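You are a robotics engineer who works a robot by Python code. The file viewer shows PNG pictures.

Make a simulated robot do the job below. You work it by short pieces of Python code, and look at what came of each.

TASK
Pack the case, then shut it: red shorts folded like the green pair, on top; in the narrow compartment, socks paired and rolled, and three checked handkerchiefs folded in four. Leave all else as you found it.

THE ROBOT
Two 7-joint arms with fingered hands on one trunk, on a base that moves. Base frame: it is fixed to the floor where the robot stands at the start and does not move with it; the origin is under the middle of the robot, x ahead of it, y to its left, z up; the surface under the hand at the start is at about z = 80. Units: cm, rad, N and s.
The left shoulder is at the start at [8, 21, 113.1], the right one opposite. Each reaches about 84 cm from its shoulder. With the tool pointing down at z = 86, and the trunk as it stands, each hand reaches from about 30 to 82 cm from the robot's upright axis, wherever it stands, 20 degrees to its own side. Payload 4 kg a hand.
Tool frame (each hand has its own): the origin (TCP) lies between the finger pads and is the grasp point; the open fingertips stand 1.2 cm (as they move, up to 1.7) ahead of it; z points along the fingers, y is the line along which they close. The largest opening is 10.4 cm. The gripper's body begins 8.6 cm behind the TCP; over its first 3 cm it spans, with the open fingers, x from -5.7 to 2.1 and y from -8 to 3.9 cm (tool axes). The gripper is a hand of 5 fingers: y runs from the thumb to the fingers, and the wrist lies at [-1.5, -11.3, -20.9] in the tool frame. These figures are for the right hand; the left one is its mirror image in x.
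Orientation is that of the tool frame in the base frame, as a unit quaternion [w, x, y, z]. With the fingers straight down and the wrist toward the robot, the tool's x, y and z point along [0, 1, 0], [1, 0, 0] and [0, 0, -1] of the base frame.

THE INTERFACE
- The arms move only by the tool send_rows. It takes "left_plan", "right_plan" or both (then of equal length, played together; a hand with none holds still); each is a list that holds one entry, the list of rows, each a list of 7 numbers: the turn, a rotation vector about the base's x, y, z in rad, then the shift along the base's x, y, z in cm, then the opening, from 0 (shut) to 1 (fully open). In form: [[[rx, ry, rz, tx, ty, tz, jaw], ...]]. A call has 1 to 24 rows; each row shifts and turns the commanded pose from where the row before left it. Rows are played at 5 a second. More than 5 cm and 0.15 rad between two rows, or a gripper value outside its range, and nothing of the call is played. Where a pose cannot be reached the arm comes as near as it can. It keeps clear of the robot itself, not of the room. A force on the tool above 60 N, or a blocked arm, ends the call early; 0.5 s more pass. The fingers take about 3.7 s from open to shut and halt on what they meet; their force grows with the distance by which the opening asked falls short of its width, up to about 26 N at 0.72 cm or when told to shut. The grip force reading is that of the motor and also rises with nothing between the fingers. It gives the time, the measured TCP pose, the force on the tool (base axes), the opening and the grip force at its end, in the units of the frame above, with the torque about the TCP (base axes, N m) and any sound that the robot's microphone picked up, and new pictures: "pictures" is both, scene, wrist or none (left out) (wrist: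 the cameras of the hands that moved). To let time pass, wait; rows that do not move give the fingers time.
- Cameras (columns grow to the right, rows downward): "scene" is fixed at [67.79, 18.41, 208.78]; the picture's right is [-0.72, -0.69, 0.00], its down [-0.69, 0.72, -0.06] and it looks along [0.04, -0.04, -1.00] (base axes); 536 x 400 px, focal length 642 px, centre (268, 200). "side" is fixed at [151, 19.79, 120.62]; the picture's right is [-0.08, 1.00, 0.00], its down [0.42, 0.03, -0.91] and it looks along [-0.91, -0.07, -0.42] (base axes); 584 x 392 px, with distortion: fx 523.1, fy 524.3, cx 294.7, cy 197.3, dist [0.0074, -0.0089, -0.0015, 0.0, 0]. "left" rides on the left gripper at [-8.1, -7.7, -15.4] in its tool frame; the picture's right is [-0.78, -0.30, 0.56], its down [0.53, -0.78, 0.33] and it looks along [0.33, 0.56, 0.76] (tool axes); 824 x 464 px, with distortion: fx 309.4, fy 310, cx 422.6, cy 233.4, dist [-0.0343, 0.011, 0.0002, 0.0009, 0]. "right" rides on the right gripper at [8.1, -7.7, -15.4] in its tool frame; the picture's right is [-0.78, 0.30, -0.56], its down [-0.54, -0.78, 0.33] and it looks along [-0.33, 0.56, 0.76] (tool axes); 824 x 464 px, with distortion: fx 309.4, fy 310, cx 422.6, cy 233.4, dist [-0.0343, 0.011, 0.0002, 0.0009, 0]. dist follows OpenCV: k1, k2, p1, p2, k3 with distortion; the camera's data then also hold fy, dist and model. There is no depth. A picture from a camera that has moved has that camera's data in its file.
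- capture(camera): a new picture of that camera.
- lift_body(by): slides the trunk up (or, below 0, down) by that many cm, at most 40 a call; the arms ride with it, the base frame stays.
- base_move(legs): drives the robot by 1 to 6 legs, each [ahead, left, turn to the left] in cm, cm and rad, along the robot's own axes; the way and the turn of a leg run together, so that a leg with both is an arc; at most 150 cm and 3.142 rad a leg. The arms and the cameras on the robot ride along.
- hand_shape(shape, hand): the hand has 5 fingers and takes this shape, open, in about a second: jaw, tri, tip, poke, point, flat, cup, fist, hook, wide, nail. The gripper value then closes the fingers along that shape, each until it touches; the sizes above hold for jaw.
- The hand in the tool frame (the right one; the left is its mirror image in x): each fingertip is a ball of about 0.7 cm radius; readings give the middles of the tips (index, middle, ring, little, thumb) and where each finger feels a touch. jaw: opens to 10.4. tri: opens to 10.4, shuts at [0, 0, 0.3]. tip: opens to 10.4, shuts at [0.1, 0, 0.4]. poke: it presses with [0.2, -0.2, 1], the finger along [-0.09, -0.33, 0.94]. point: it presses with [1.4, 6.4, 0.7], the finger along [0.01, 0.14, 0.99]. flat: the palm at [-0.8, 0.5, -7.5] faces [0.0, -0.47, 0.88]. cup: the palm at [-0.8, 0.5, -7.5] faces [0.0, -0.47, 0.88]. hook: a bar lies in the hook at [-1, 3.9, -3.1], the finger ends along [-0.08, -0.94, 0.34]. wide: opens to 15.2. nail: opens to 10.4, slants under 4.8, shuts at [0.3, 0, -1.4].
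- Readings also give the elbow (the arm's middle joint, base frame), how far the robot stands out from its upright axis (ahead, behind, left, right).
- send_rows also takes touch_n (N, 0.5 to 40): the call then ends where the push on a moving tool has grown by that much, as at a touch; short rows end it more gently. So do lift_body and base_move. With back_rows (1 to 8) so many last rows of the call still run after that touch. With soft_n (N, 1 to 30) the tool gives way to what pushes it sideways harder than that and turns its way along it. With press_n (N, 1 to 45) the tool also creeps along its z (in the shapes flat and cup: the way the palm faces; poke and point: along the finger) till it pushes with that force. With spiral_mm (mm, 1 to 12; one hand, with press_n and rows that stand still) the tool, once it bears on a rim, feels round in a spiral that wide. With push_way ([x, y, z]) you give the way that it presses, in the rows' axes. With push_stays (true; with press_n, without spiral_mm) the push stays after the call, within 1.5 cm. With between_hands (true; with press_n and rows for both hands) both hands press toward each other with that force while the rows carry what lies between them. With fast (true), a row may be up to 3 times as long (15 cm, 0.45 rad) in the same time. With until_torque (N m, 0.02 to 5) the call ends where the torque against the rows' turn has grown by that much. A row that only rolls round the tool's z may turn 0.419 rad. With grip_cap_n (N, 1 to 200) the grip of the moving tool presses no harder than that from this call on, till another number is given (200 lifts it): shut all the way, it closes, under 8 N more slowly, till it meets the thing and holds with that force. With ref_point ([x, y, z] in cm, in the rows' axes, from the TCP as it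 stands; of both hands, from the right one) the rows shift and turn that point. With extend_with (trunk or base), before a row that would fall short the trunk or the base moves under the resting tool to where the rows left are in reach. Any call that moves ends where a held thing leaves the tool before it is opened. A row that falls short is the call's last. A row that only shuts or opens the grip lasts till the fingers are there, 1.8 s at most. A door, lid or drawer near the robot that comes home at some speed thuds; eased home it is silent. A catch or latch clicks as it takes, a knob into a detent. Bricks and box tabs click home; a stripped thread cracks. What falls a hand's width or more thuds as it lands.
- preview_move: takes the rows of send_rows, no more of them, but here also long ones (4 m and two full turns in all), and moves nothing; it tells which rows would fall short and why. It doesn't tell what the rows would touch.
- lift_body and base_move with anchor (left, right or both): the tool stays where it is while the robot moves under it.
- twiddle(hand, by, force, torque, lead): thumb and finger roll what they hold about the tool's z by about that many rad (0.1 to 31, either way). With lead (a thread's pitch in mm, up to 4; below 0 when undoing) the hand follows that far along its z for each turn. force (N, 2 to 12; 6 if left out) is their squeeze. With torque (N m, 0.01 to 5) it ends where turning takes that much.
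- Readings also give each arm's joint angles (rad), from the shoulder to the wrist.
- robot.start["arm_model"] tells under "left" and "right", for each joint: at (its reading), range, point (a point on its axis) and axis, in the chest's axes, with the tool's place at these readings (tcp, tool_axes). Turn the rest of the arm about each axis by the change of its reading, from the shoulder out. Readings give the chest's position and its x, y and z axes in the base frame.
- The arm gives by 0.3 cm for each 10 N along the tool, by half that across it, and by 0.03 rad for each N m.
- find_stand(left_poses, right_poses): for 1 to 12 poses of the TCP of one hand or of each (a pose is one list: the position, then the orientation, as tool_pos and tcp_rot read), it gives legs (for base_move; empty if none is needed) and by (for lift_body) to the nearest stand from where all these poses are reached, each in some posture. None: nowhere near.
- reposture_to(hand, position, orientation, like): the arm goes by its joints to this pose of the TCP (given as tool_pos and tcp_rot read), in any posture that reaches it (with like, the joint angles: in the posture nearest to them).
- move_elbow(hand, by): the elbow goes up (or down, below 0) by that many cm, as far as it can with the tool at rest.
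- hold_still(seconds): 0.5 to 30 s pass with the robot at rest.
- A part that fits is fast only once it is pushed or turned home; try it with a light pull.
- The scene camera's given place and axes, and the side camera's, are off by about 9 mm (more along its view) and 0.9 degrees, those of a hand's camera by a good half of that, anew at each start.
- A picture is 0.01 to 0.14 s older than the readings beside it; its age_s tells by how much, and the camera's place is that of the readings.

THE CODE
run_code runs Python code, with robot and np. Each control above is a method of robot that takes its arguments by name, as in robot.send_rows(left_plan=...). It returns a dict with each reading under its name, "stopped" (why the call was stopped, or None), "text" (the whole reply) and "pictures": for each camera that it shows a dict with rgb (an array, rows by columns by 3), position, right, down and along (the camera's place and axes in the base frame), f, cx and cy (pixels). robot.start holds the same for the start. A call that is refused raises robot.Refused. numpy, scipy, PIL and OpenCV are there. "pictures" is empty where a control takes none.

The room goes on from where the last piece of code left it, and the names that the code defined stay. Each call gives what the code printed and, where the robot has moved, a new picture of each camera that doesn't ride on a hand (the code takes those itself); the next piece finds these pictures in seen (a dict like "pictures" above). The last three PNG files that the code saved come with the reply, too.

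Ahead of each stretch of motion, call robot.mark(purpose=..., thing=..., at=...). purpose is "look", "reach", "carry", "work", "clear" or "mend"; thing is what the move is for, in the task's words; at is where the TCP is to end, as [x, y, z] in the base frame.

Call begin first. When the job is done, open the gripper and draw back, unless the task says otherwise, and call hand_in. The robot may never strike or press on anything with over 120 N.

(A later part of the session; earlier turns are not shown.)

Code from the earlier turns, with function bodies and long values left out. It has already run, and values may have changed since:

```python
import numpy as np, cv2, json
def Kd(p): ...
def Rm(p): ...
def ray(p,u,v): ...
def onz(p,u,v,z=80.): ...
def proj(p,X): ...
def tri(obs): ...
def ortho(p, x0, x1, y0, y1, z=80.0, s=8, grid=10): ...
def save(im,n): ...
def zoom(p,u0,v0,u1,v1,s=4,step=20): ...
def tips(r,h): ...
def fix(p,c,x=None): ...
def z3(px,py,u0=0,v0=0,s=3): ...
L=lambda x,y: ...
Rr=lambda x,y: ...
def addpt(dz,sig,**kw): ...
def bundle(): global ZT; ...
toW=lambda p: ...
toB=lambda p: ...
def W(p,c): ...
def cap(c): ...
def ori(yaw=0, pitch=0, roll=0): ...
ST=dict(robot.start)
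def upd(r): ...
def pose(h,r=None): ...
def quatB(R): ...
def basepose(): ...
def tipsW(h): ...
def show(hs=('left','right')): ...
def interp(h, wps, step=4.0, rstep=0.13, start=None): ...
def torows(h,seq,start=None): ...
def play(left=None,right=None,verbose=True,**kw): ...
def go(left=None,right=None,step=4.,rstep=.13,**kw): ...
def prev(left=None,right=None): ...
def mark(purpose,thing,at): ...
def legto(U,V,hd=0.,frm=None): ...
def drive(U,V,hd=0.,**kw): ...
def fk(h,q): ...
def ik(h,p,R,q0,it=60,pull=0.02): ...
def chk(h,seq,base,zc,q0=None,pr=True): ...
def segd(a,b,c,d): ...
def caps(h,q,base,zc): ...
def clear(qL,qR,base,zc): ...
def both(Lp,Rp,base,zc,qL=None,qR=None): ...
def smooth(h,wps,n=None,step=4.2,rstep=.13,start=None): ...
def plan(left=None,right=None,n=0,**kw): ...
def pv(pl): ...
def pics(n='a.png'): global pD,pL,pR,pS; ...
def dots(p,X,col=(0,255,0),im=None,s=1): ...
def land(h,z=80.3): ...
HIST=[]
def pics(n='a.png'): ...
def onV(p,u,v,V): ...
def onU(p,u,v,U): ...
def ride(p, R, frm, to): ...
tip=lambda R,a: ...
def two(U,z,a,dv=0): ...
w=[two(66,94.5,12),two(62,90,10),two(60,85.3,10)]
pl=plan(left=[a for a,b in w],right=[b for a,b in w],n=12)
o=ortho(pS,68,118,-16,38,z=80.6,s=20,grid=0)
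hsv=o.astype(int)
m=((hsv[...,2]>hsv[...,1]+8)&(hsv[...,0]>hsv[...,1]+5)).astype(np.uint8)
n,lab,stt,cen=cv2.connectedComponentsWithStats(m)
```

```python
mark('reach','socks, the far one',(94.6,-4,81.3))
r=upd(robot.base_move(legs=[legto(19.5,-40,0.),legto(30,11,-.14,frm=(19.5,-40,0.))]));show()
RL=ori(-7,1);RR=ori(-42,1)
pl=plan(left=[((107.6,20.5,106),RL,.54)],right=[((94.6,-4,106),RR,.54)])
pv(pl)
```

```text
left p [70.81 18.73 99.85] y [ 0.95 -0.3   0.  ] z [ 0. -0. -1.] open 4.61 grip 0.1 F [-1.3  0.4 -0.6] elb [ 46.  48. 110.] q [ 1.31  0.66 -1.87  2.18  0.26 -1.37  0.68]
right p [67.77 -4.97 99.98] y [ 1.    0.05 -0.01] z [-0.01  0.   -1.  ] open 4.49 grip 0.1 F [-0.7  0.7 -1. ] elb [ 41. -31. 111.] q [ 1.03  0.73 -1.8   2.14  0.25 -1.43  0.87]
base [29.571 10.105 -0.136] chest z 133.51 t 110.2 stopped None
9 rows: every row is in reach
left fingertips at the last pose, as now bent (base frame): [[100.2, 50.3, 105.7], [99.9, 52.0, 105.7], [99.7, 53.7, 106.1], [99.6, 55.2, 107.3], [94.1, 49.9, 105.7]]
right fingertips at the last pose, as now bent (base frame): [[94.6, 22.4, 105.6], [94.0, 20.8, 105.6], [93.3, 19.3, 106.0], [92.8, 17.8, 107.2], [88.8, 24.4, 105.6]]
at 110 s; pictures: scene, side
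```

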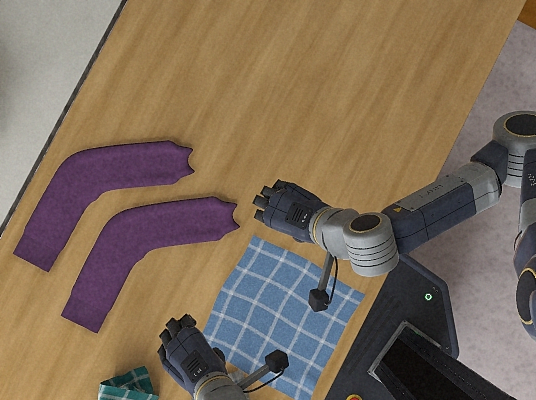

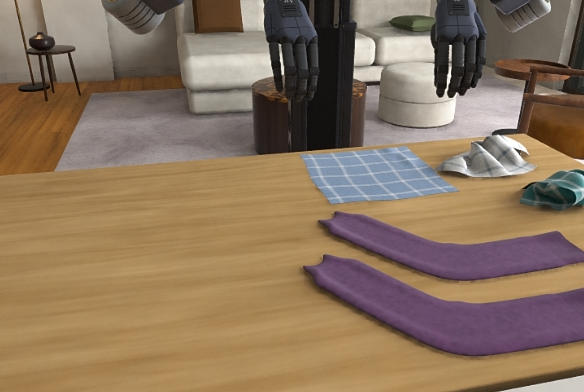

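```python
r=play(**pl)
r=upd(robot.lift_body(by=-20));show()
pics()
save(np.hstack([dots(pL,land('left',80.6),s=2)[300:900,500:1300],dots(pR,land('right',80.6),s=2)[300:900,400:1200]]),'b.png')
```

```text
| left joints allow a turn about the tool's z of: [0.524, -0.873] | right joints allow a turn about the tool's z of: [0.698, -2.094]
left p [107.56  20.34 105.93] y [ 0.99 -0.12  0.02] z [ 0.02 -0.01 -1.  ] open 5.52 grip 0.0 F [-0.2  0.8  1.9] elb [ 68.  36. 123.] q [ 0.29  1.28 -1.03  0.62  0.79 -0.98  0.31]
right p [ 94.47  -4.27 105.9 ] y [ 0.74 -0.67  0.02] z [ 0.01 -0.01 -1.  ] open 5.57 grip 0.1 F [-0.1 -2.  -0.1] elb [ 62. -17. 121.] q [-0.02  1.18 -1.03  0.92  0.28 -1.57  1.33]
base [29.571 10.105 -0.136] chest z 133.46 t 113.2 stopped None
left p [107.5   20.3   85.98] y [ 0.99 -0.12  0.02] z [ 0.02 -0.01 -1.  ] open 5.52 grip 0.0 F [ 0.2 -1.1  1.4] elb [ 68.  36. 104.] q [ 0.29  1.29 -1.05  0.62  0.8  -0.98  0.31]
right p [94.46 -4.28 85.97] y [ 0.74 -0.67  0.02] z [ 0.01 -0.01 -1.  ] open 5.57 grip 0.1 F [-0.7 -2.3 -0.2] elb [ 62. -17. 101.] q [-0.01  1.19 -1.06  0.92  0.3  -1.57  1.35]
base [29.571 10.105 -0.136] chest z 113.51 t 116.1 stopped None
at 116 s; pictures: scene, side, a.png, b.png
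```

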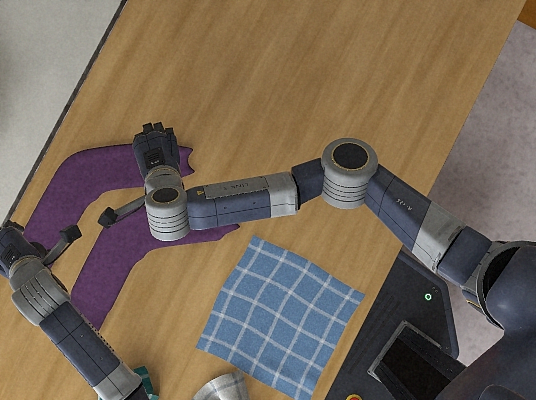

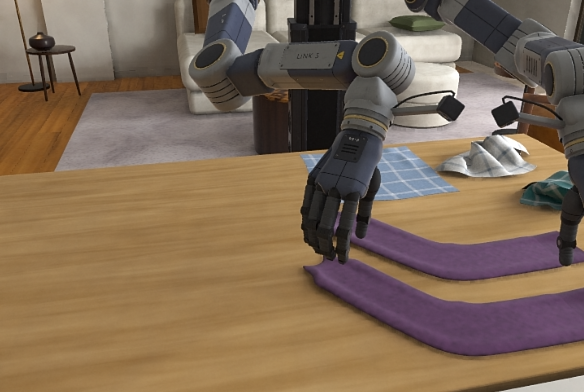

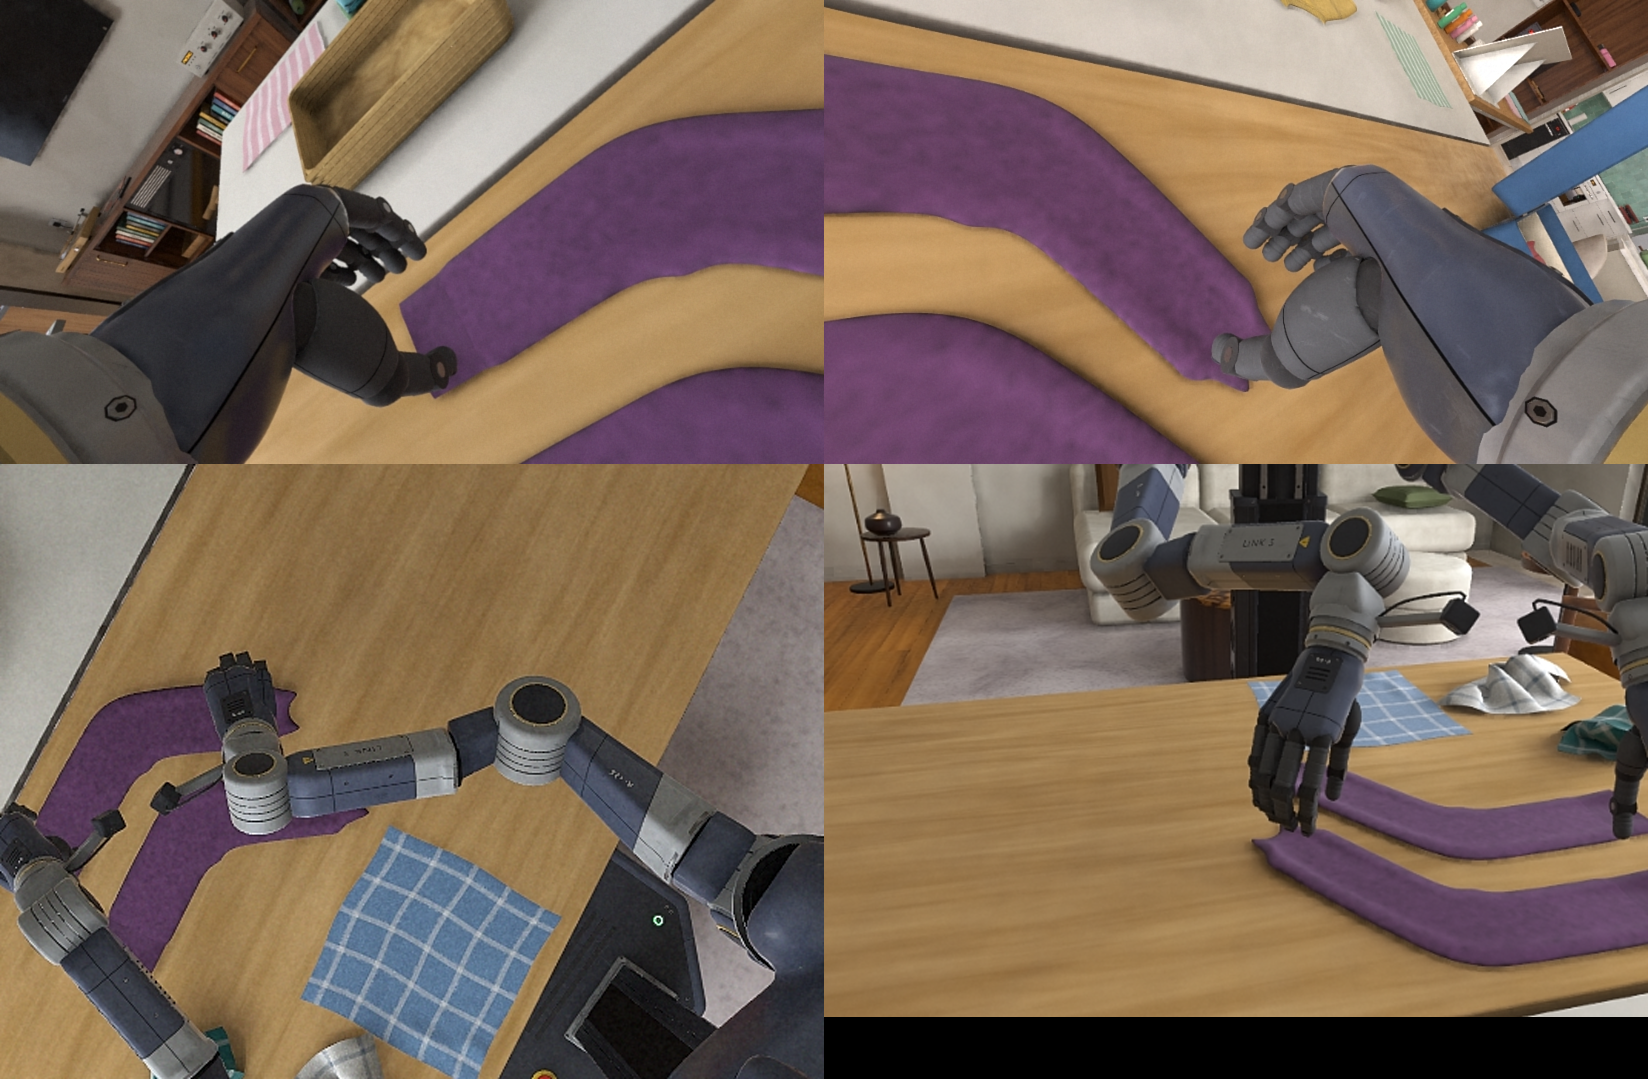

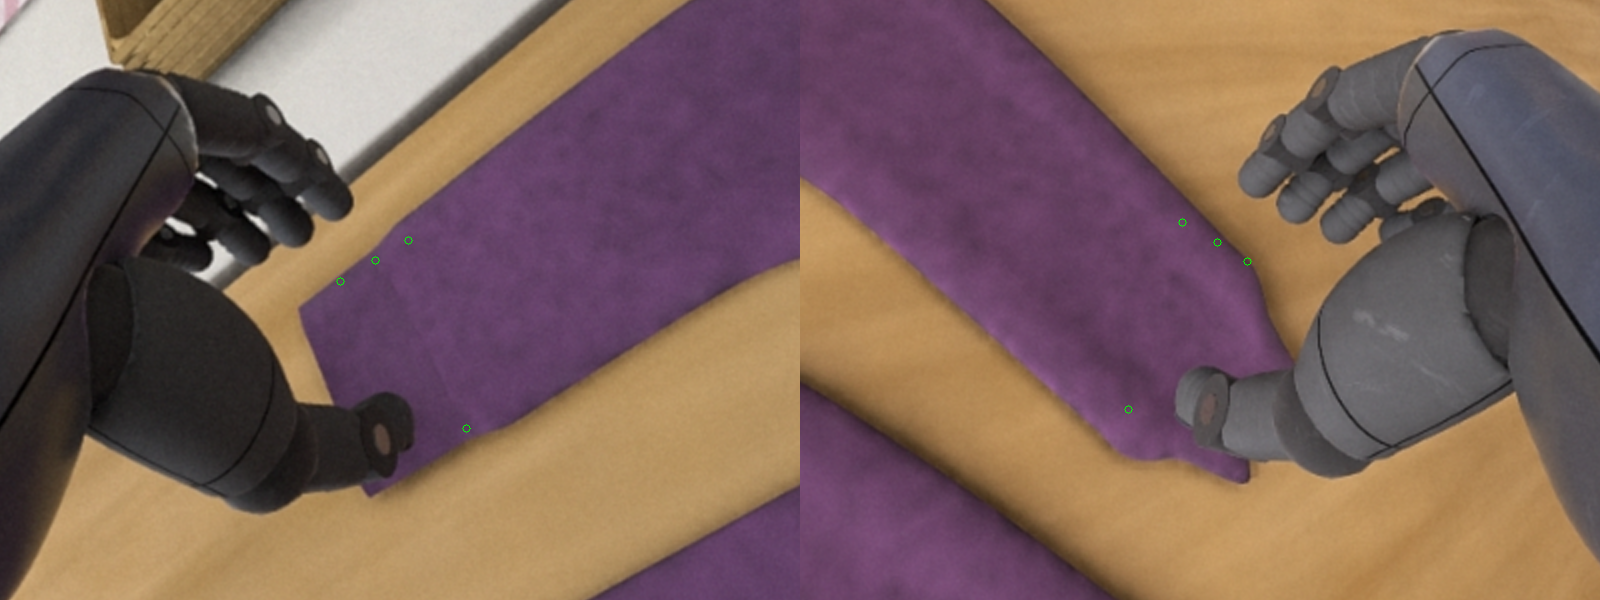

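```python
r=go(left=[((107.55,20.4,81.8),RL,.47,5)],right=[((94.6,-3.8,81.8),ori(-44,1),.47,5)],verbose=False)
r=go(left=[(None,None,None,3)],right=[(None,None,None,3)],press_n=5,verbose=False)
r=go(left=[(None,None,0.,8),(None,None,None,2)],right=[(None,None,0.,8),(None,None,None,2)],press_n=4)
pics()
```

```text
| left_mean force: [0.1, -0.06, 4.11] | right_mean force: [0.93, -0.23, 4.37] | left joints allow a turn about the tool's z of: [0.524, -0.698] | right joints allow a turn about the tool's z of: [0.524, -2.094]
left p [107.54  20.34  81.31] y [ 0.99 -0.12  0.02] z [ 0.02  0.   -1.  ] open 0.74 grip 26.2 F [-0.4 -0.5  4.3] elb [ 68.  35. 102.] q [ 0.25  1.23 -1.04  0.54  0.77 -0.87  0.29]
right p [94.57 -3.8  81.26] y [ 0.72 -0.69  0.02] z [ 0.01 -0.01 -1.  ] open 0.34 grip 25.3 F [-1.6 -1.4  3.4] elb [ 61. -16.  99.] q [-0.06  1.13 -1.06  0.82  0.26 -1.48  1.4 ]
base [29.571 10.105 -0.136] chest z 113.51 t 125.4 stopped None
at 125 s; pictures: scene, side, a.png
```

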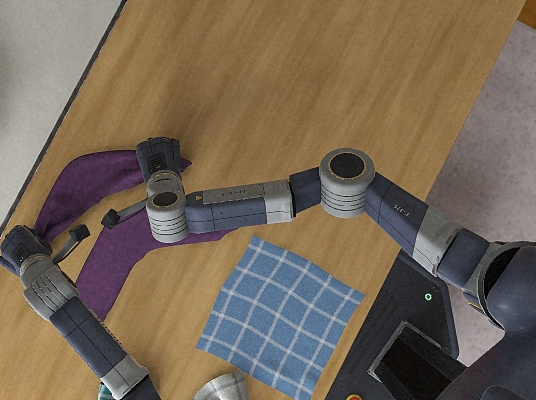

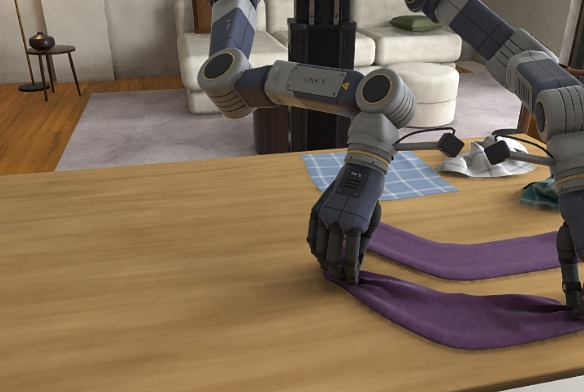

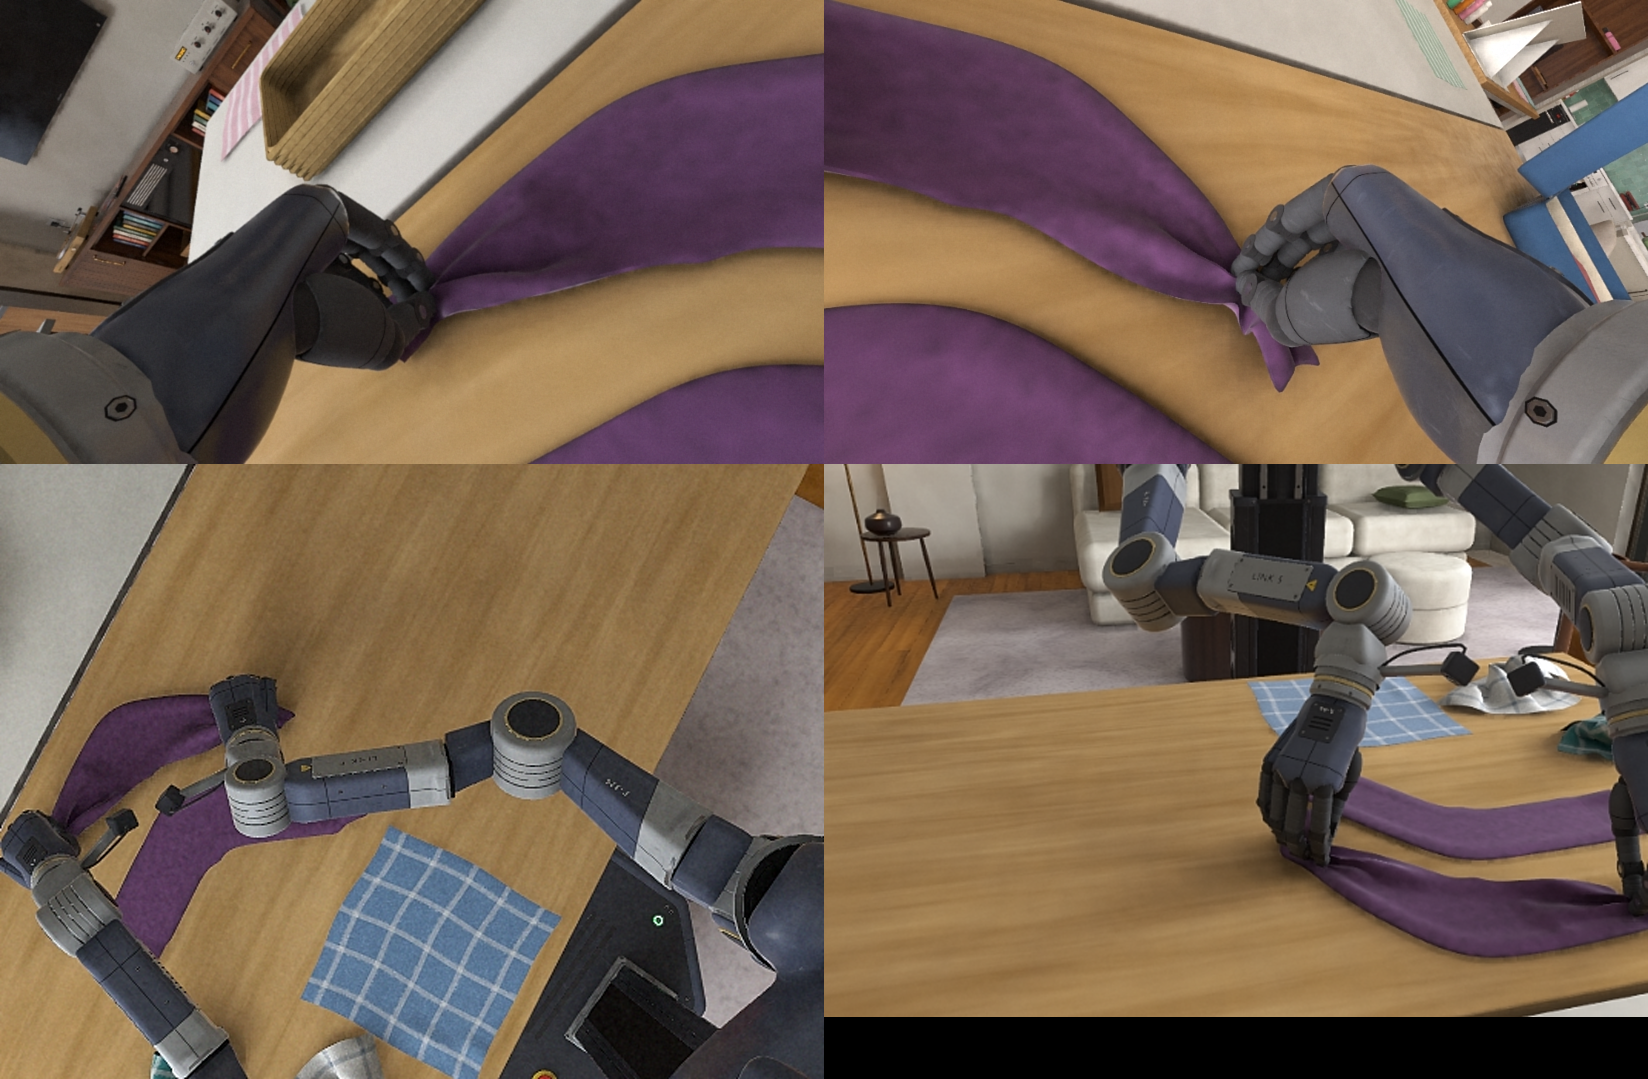

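```python
mark('carry','socks, one onto the other',(81.6,1.9,82))
pl=plan(left=[((106.5,21,88),None,None),((101,24.5,91),None,None),((97.3,25.2,91),None,None)],right=[((93.5,-3.3,88),None,None),((88,-.2,91),None,None),((85,.2,91),None,None)],n=12)
r=play(**pl);pics()
save(np.hstack([ortho(pS,68,118,-16,38,z=81,s=14,grid=5),cv2.resize(pD['rgb'][100:380,280:584],(760,700))]),'b.png')
```

```text
STOPPED stopped in row 2 (right hand): the held thing left the tool; the commanded pose is now the measured one
| left joints allow a turn about the tool's z of: [0.524, -0.873] | right joints allow a turn about the tool's z of: [0.524, -2.094] | stopped in row 2 (right hand): the held thing left the tool; the commanded pose is now the measured one
left p [107.39  20.5   83.78] y [ 0.99 -0.12  0.02] z [ 0.02  0.   -1.  ] open 0.43 grip 26.2 F [1.2 0.8 0.8] elb [ 68.  36. 103.] q [ 0.28  1.25 -1.04  0.61  0.76 -0.94  0.31]
right p [94.46 -3.77 83.57] y [ 0.72 -0.69  0.01] z [ 0.01 -0.01 -1.  ] open 0.19 grip 0.1 F [ 2.   0.  -0.2] elb [ 62. -16. 100.] q [-0.05  1.16 -1.04  0.87  0.27 -1.54  1.38]
base [29.571 10.105 -0.136] chest z 113.51 t 126.3 stopped stopped in row 2 (right hand): the held thing left the tool; the commanded pose is now the measured one
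at 127 s; pictures: scene, side, a.png, b.png
```

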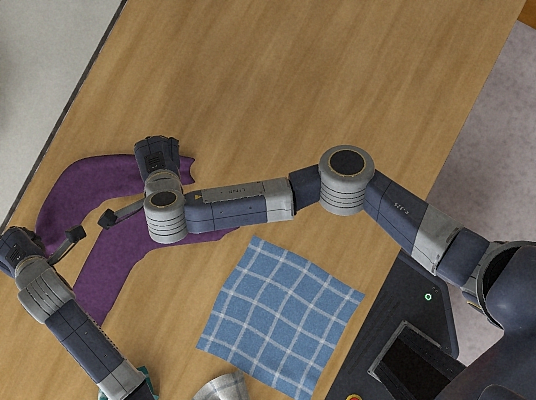

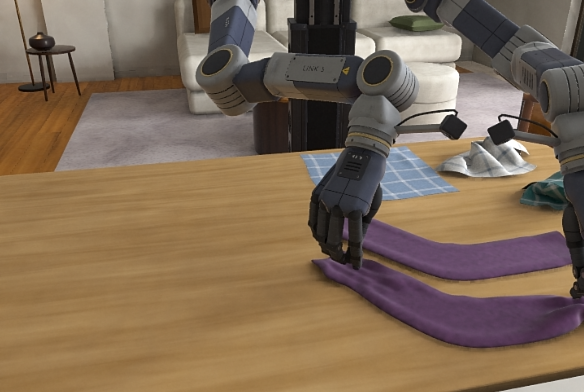

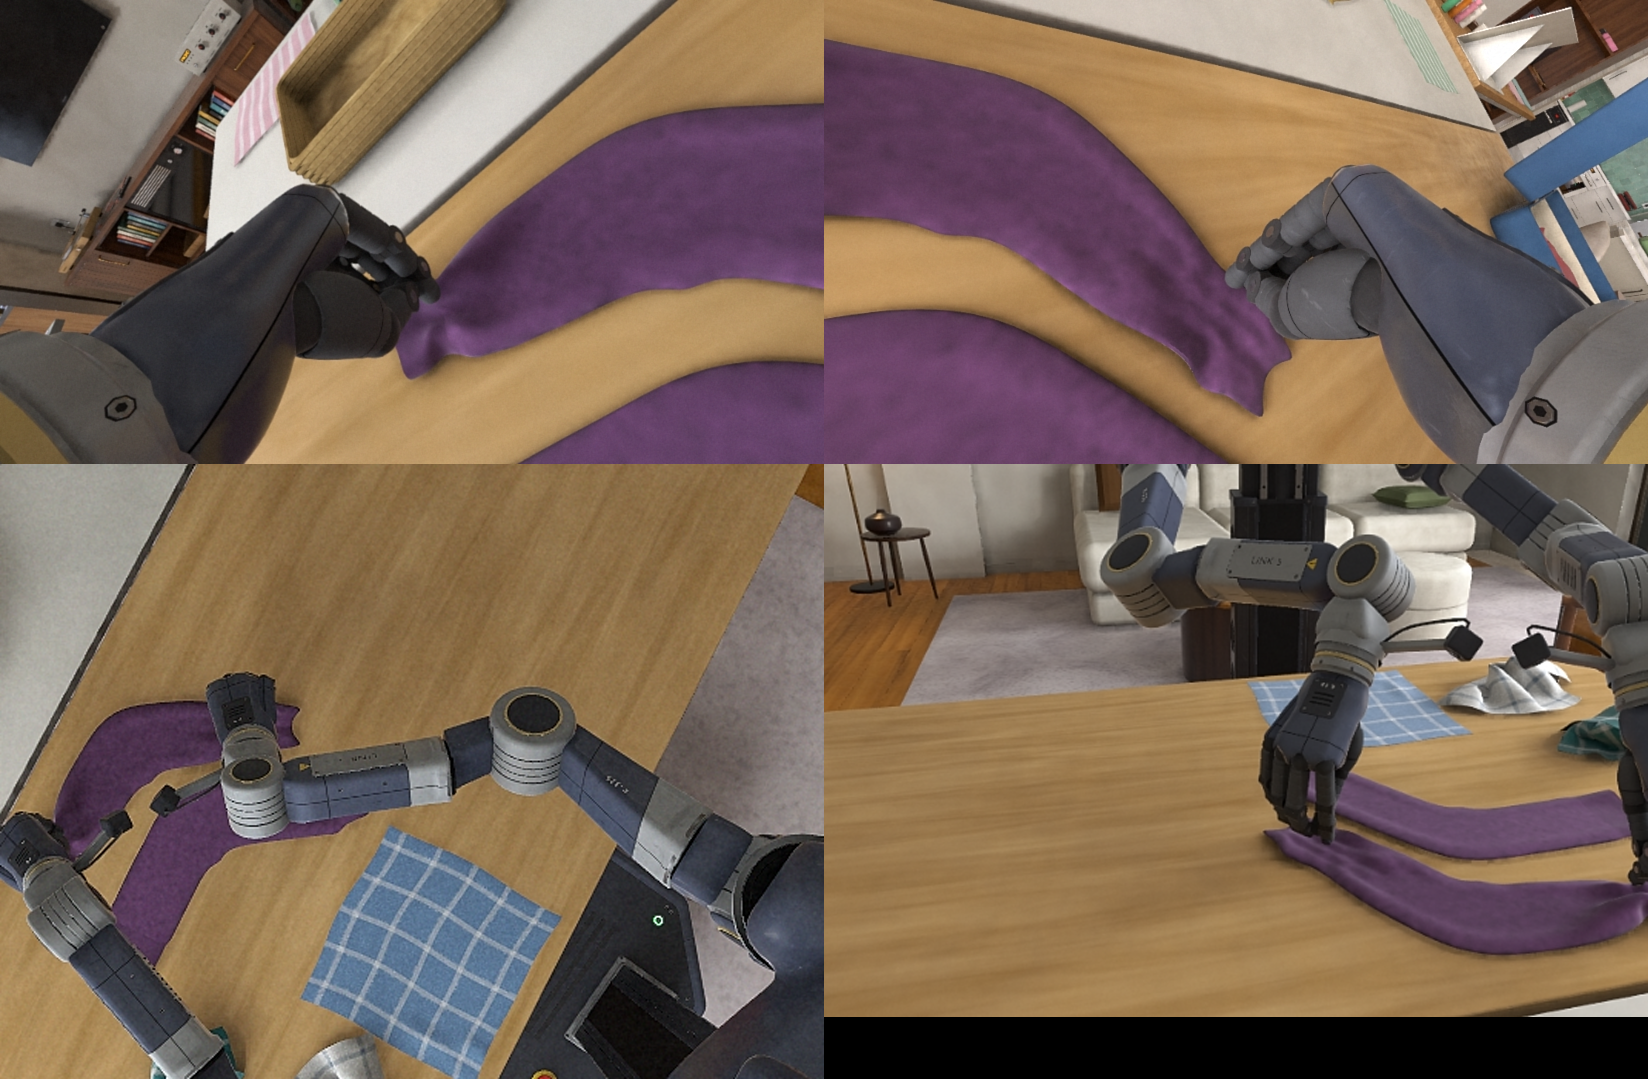

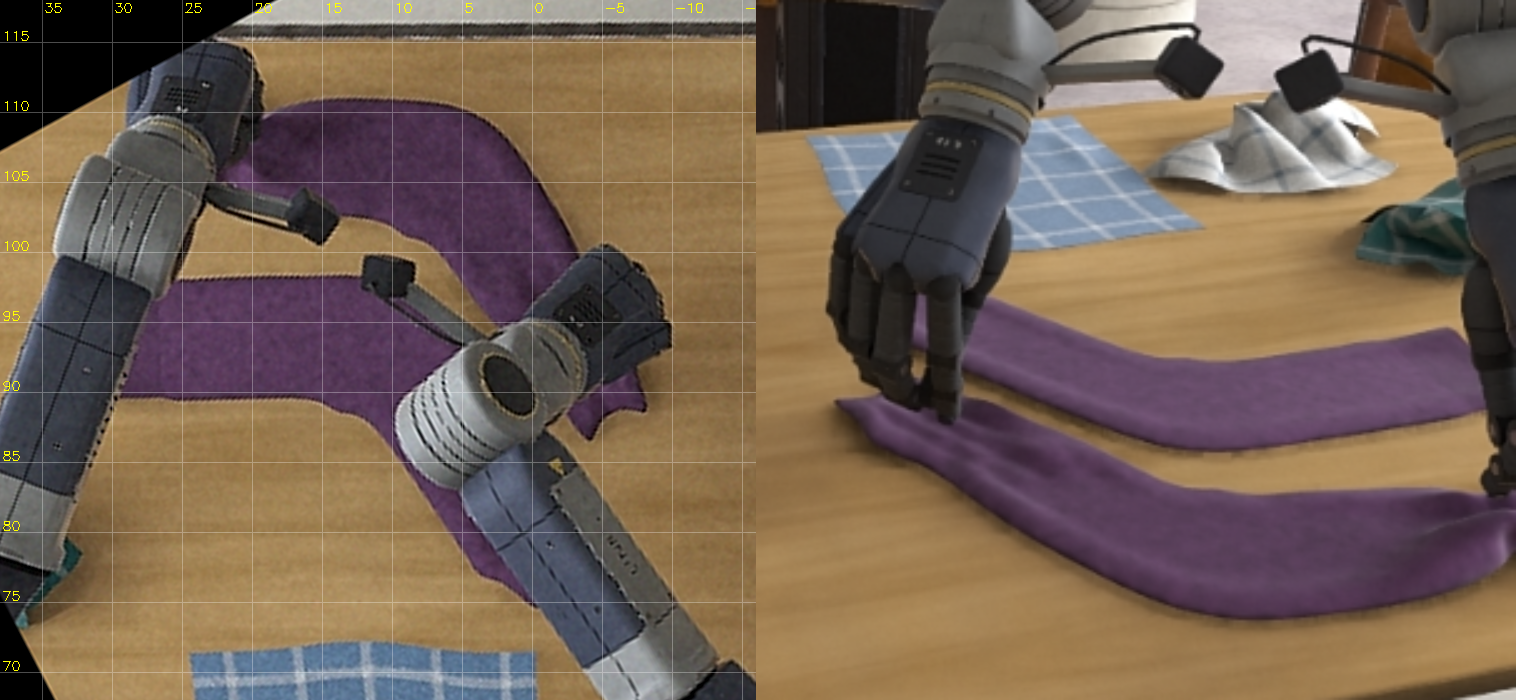

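```python
H=HIST[-2];print(H['st']['left_fingertips'],H['st']['right_fingertips']);print(ST['left_fingertips'],ST['right_fingertips'])
save(np.vstack([np.hstack([zoom(H['L'],350,220,530,390,5,0),zoom(H['R'],330,220,510,390,5,0)]),np.hstack([zoom(pL,350,220,530,390,5,0),zoom(H['D'],300,225,400,310,10,0)[:,:900]])]),'a.png')
```

```text
[[-0.51, 1.16, 0.4], [1.05, 0.9, 0.34], [2.71, 0.63, 0.01], [4.2, 0.78, -1.13], [-0.02, -0.19, -0.09]] [[0.59, 1.08, 0.41], [-1.14, 0.83, 0.28], [-2.68, 0.48, -0.04], [-4.37, 0.81, -1.26], [0.16, 0.37, -0.08]]
[[-0.92, 0.07, 0.17], [1.12, 0.61, 0.11], [2.74, 0.55, -0.05], [4.25, 0.7, -1.2], [-0.1, 0.98, -0.55]] [[0.53, 0.37, 0.18], [-1.18, 0.64, 0.11], [-2.69, 0.43, 0.04], [-4.2, 0.48, -1.17], [-0.23, 1.11, -0.42]]
at 127 s; pictures: a.png
```

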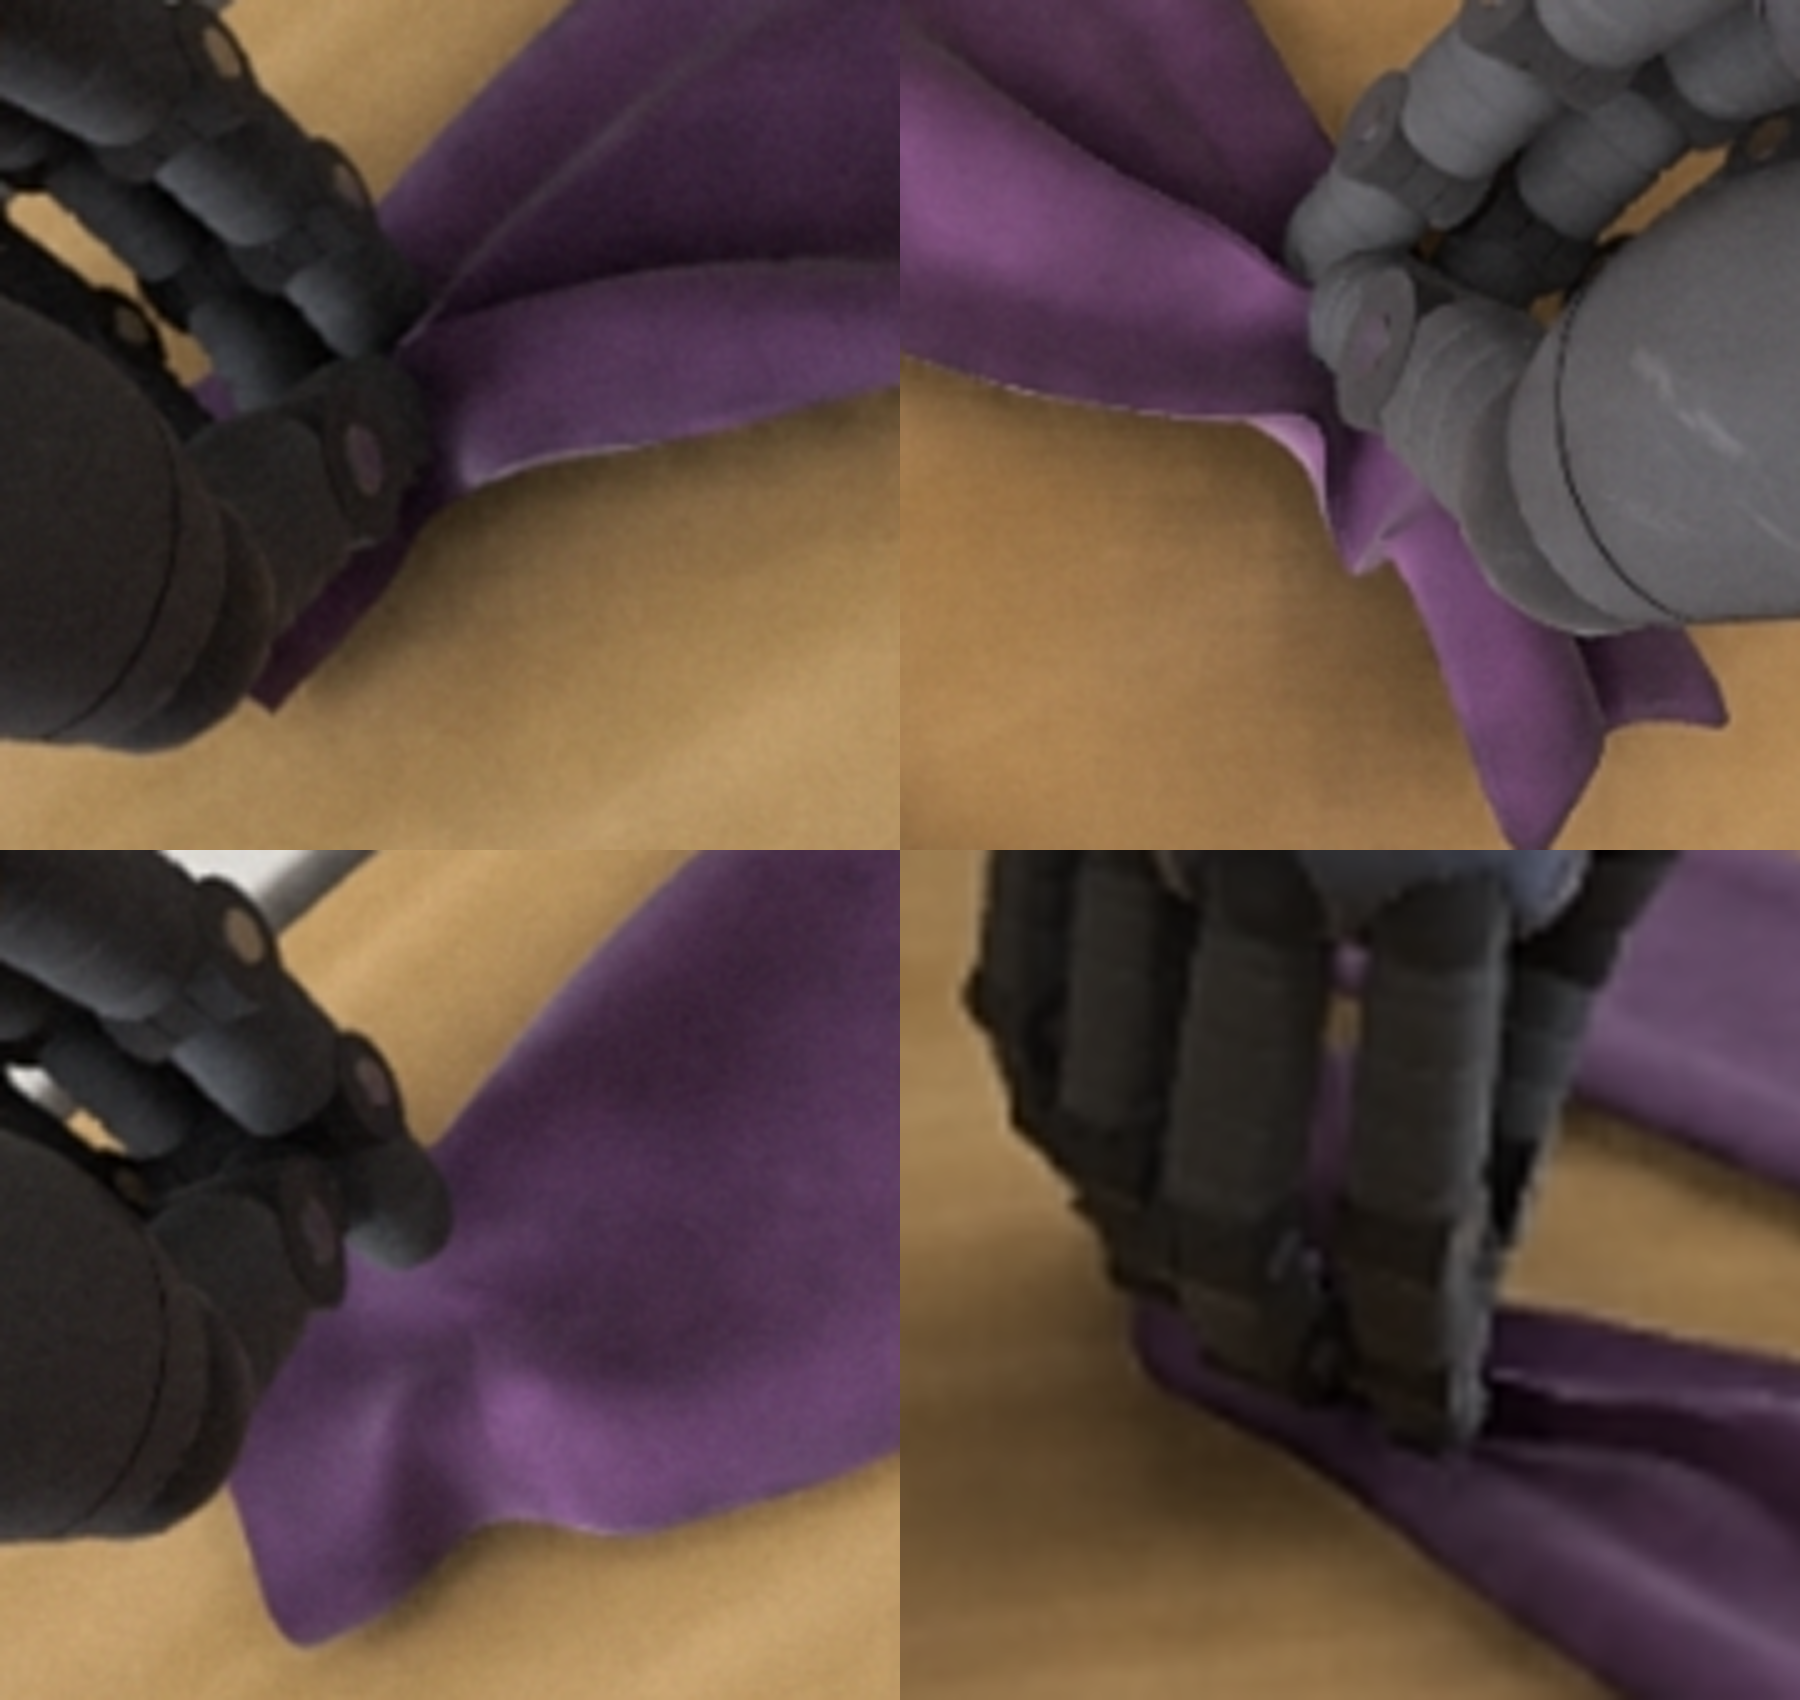

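```python
save(np.hstack([ortho(pL,80,118,-14,32,z=80.8,s=18,grid=5),ortho(pR,80,118,-14,32,z=80.8,s=18,grid=5)]),'a.png')
```

```text
at 127 s; pictures: a.png
```

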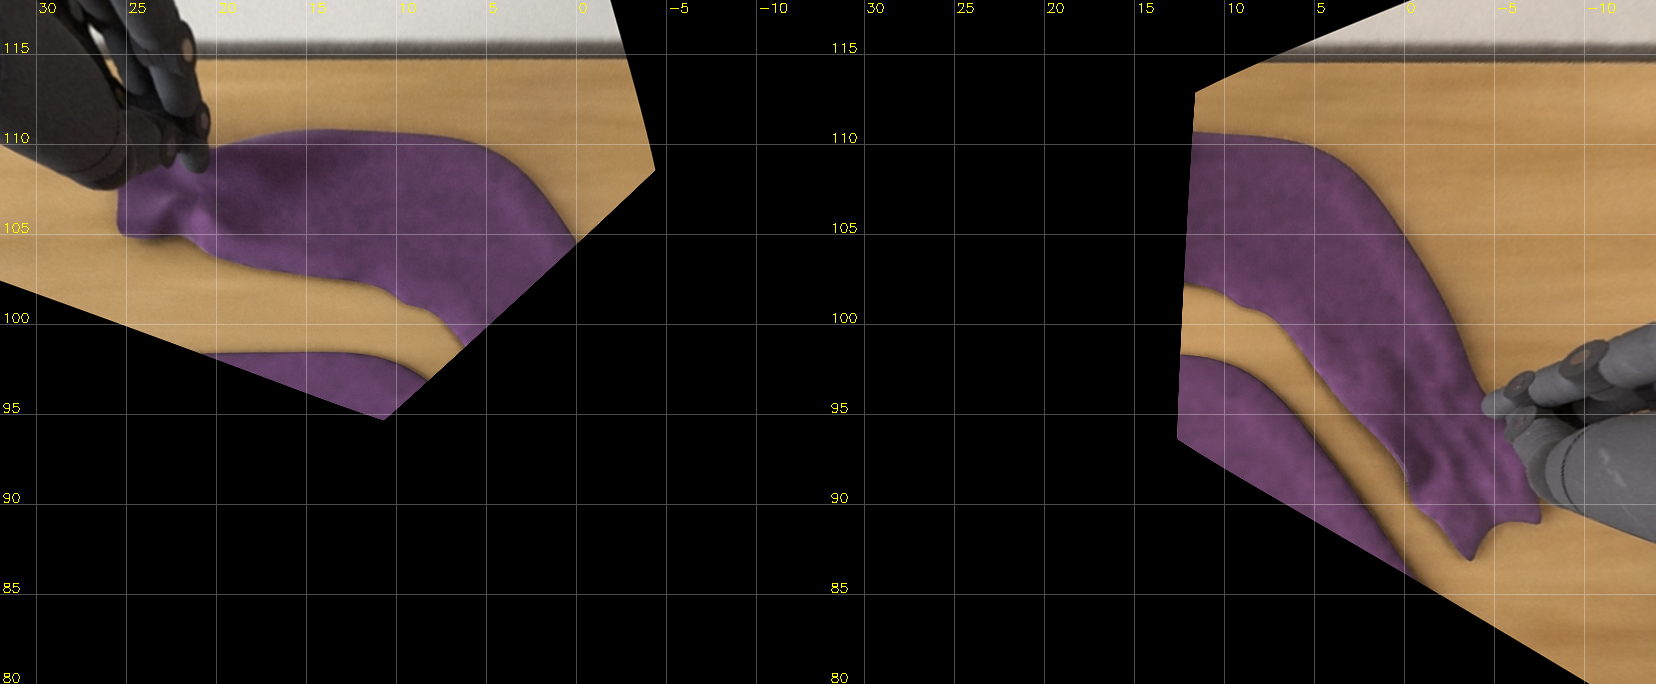

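```python
mark('mend','socks, take the far one again',(93.6,-2.2,81.2))
RL=ori(-5,1);RR=ori(-46,1)
r=go(left=[((107.1,20.1,84.2),RL,.76,12),((107,20,81.5),RL,.76,4)],right=[((93.7,-2.3,84.2),RR,.76,12),((93.7,-2.3,81.5),RR,.76,4)],verbose=False)
r=go(left=[(None,None,None,2)],right=[(None,None,None,2)],press_n=3)
pics('b.png')
```

```text
| left_mean force: [0.72, 0.85, 1.62] | right_mean force: [-0.47, 0.15, -0.37] | left joints allow a turn about the tool's z of: [0.698, -0.698] | right joints allow a turn about the tool's z of: [0.524, -2.269]
left p [107.03  20.01  81.41] y [ 1.   -0.09  0.02] z [ 0.02  0.   -1.  ] open 8.11 grip 0.0 F [0.7 0.8 1.3] elb [ 68.  35. 102.] q [ 0.26  1.21 -1.04  0.59  0.71 -0.91  0.37]
right p [93.66 -2.27 81.24] y [ 0.7  -0.72  0.01] z [ 0.01 -0.01 -1.  ] open 7.97 grip 0.1 F [-0.6 -0.6  0.5] elb [ 61. -14.  99.] q [-0.1   1.12 -1.04  0.84  0.23 -1.53  1.45]
base [29.571 10.105 -0.136] chest z 113.51 t 131.5 stopped None
at 132 s; pictures: scene, side, b.png
```

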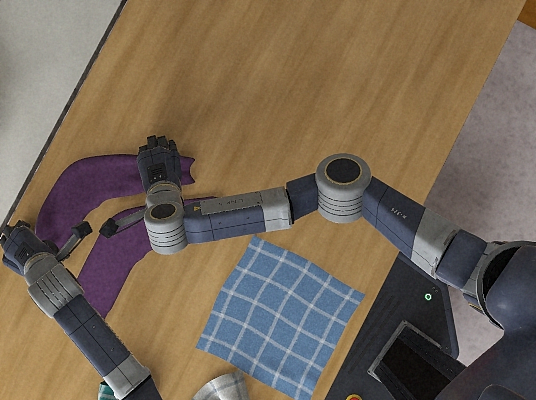

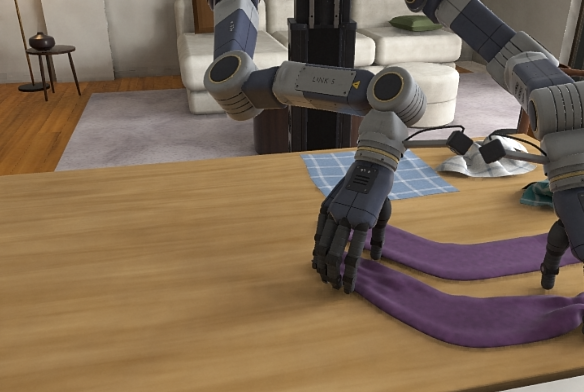

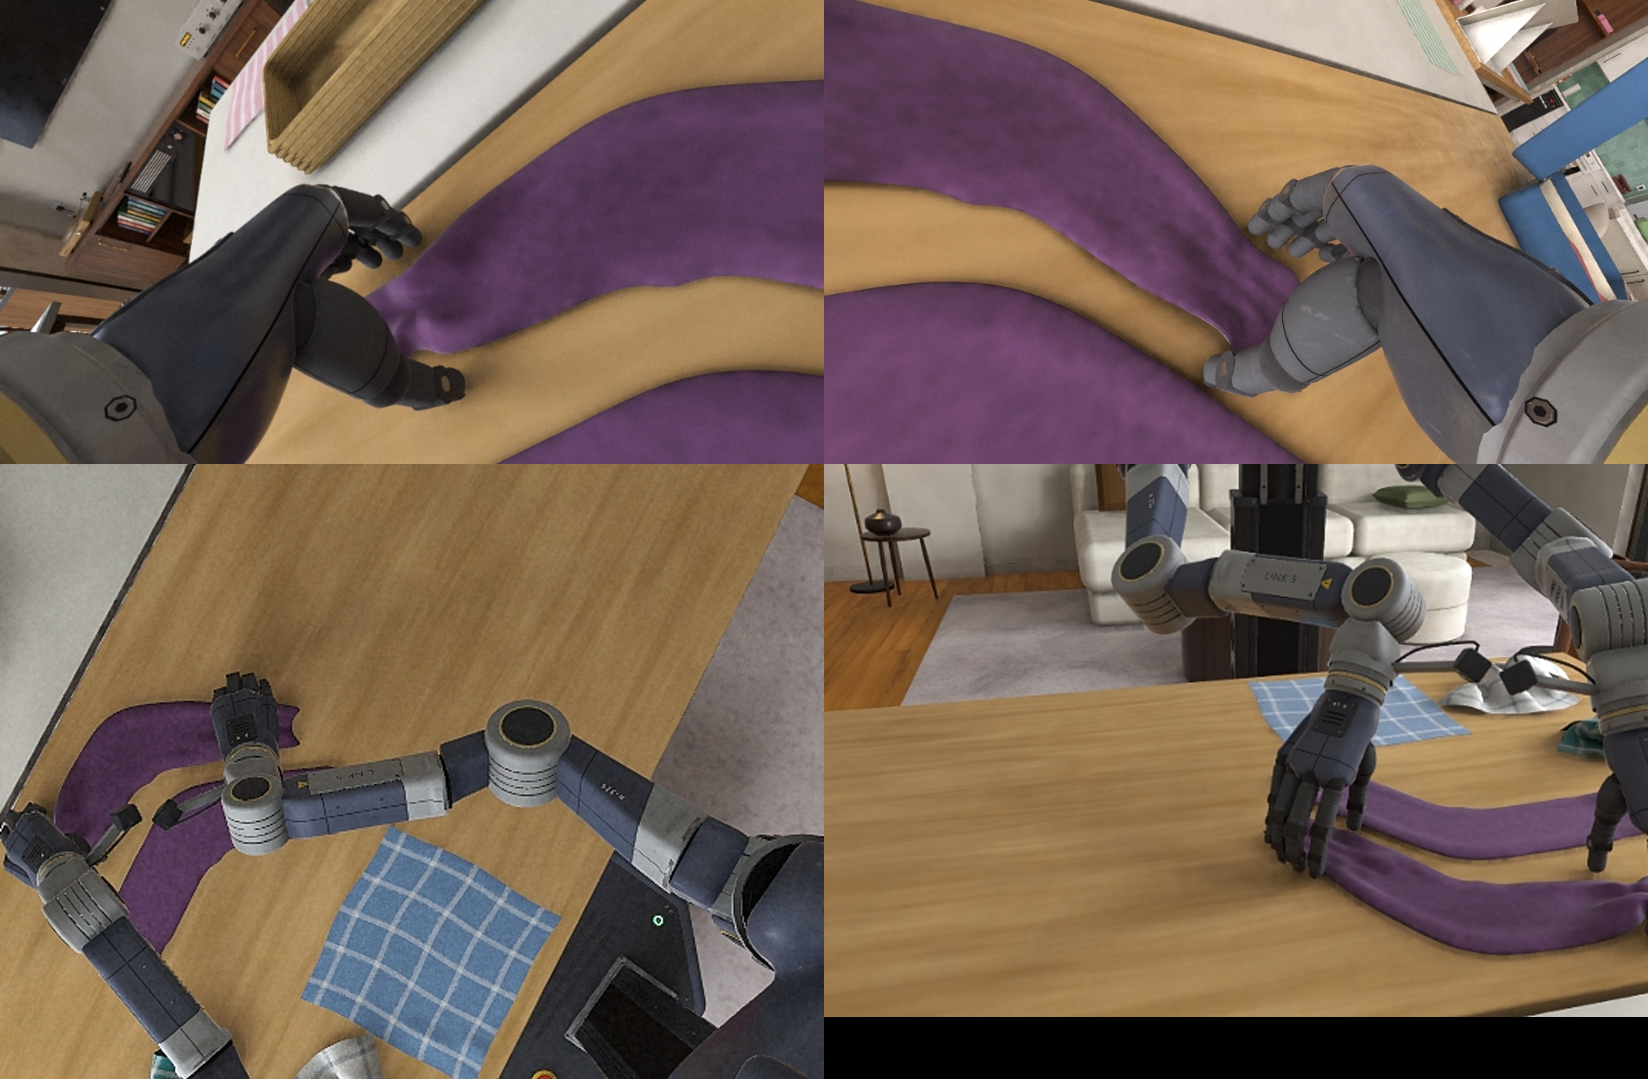

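```python
pl_,_=pose('left');pr_,_=pose('right')
r=go(left=[((pl_[0],pl_[1],81.25),None,None,1),(None,None,.2,10)],right=[((pr_[0],pr_[1],81.2),None,None,1),(None,None,.2,10)],grip_cap_n=8)
h1,h2=cap('left'),cap('right')
r=go(left=[(None,None,0.,4),(None,None,None,2)],right=[(None,None,0.,4),(None,None,None,2)],grip_cap_n=8)
print(ST['left_fingertips'],ST['right_fingertips'])
h3,h4=cap('left'),cap('right')
save(np.vstack([np.hstack([zoom(a,350,220,530,390,5,0),zoom(b,330,220,510,390,5,0)]) for a,b in((h1,h2),(h3,h4))]),'a.png')
```

```text
| left_mean force: [1.26, 1.48, 2.21] | right_mean force: [-0.38, -0.65, 0.58] | left joints allow a turn about the tool's z of: [0.698, -0.698] | right joints allow a turn about the tool's z of: [0.524, -2.269]
left p [106.98  19.95  81.33] y [ 1.   -0.09  0.02] z [ 0.02  0.   -1.  ] open 2.18 grip 7.8 F [1.6 1.  2.2] elb [ 68.  35. 101.] q [ 0.26  1.21 -1.04  0.59  0.71 -0.91  0.38]
right p [93.66 -2.28 81.25] y [ 0.7  -0.72  0.01] z [ 0.01 -0.01 -1.  ] open 2.28 grip 8.3 F [-0.4 -0.6  0.7] elb [ 61. -14.  99.] q [-0.1   1.12 -1.04  0.84  0.23 -1.53  1.45]
base [29.571 10.105 -0.136] chest z 113.51 t 136.0 stopped None
| left_mean force: [1.29, 1.45, 2.3] | right_mean force: [-0.35, -0.63, 0.91] | left joints allow a turn about the tool's z of: [0.698, -0.698] | right joints allow a turn about the tool's z of: [0.524, -2.269]
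left p [106.98  19.95  81.33] y [ 1.   -0.09  0.02] z [ 0.02  0.   -1.  ] open 1.08 grip 7.9 F [1.7 1.1 2.4] elb [ 68.  35. 101.] q [ 0.26  1.21 -1.04  0.59  0.71 -0.91  0.38]
right p [93.65 -2.27 81.28] y [ 0.7  -0.72  0.01] z [ 0.01 -0.01 -1.  ] open 0.82 grip 8.0 F [-0.5 -0.4  1.1] elb [ 61. -14.  99.] q [-0.1   1.12 -1.04  0.84  0.23 -1.53  1.45]
base [29.571 10.105 -0.136] chest z 113.51 t 138.5 stopped None
[[-0.58, 1.28, 0.32], [1.11, 1.19, 0.36], [2.69, 0.91, -0.01], [4.21, 1.11, -1.32], [-0.1, -0.64, 0.09]] [[0.5, 1.14, 0.39], [-1.1, 1.06, 0.38], [-2.73, 0.7, -0.01], [-4.3, 0.88, -1.16], [0.17, -0.48, 0.12]]
at 139 s; pictures: scene, side, a.png
```

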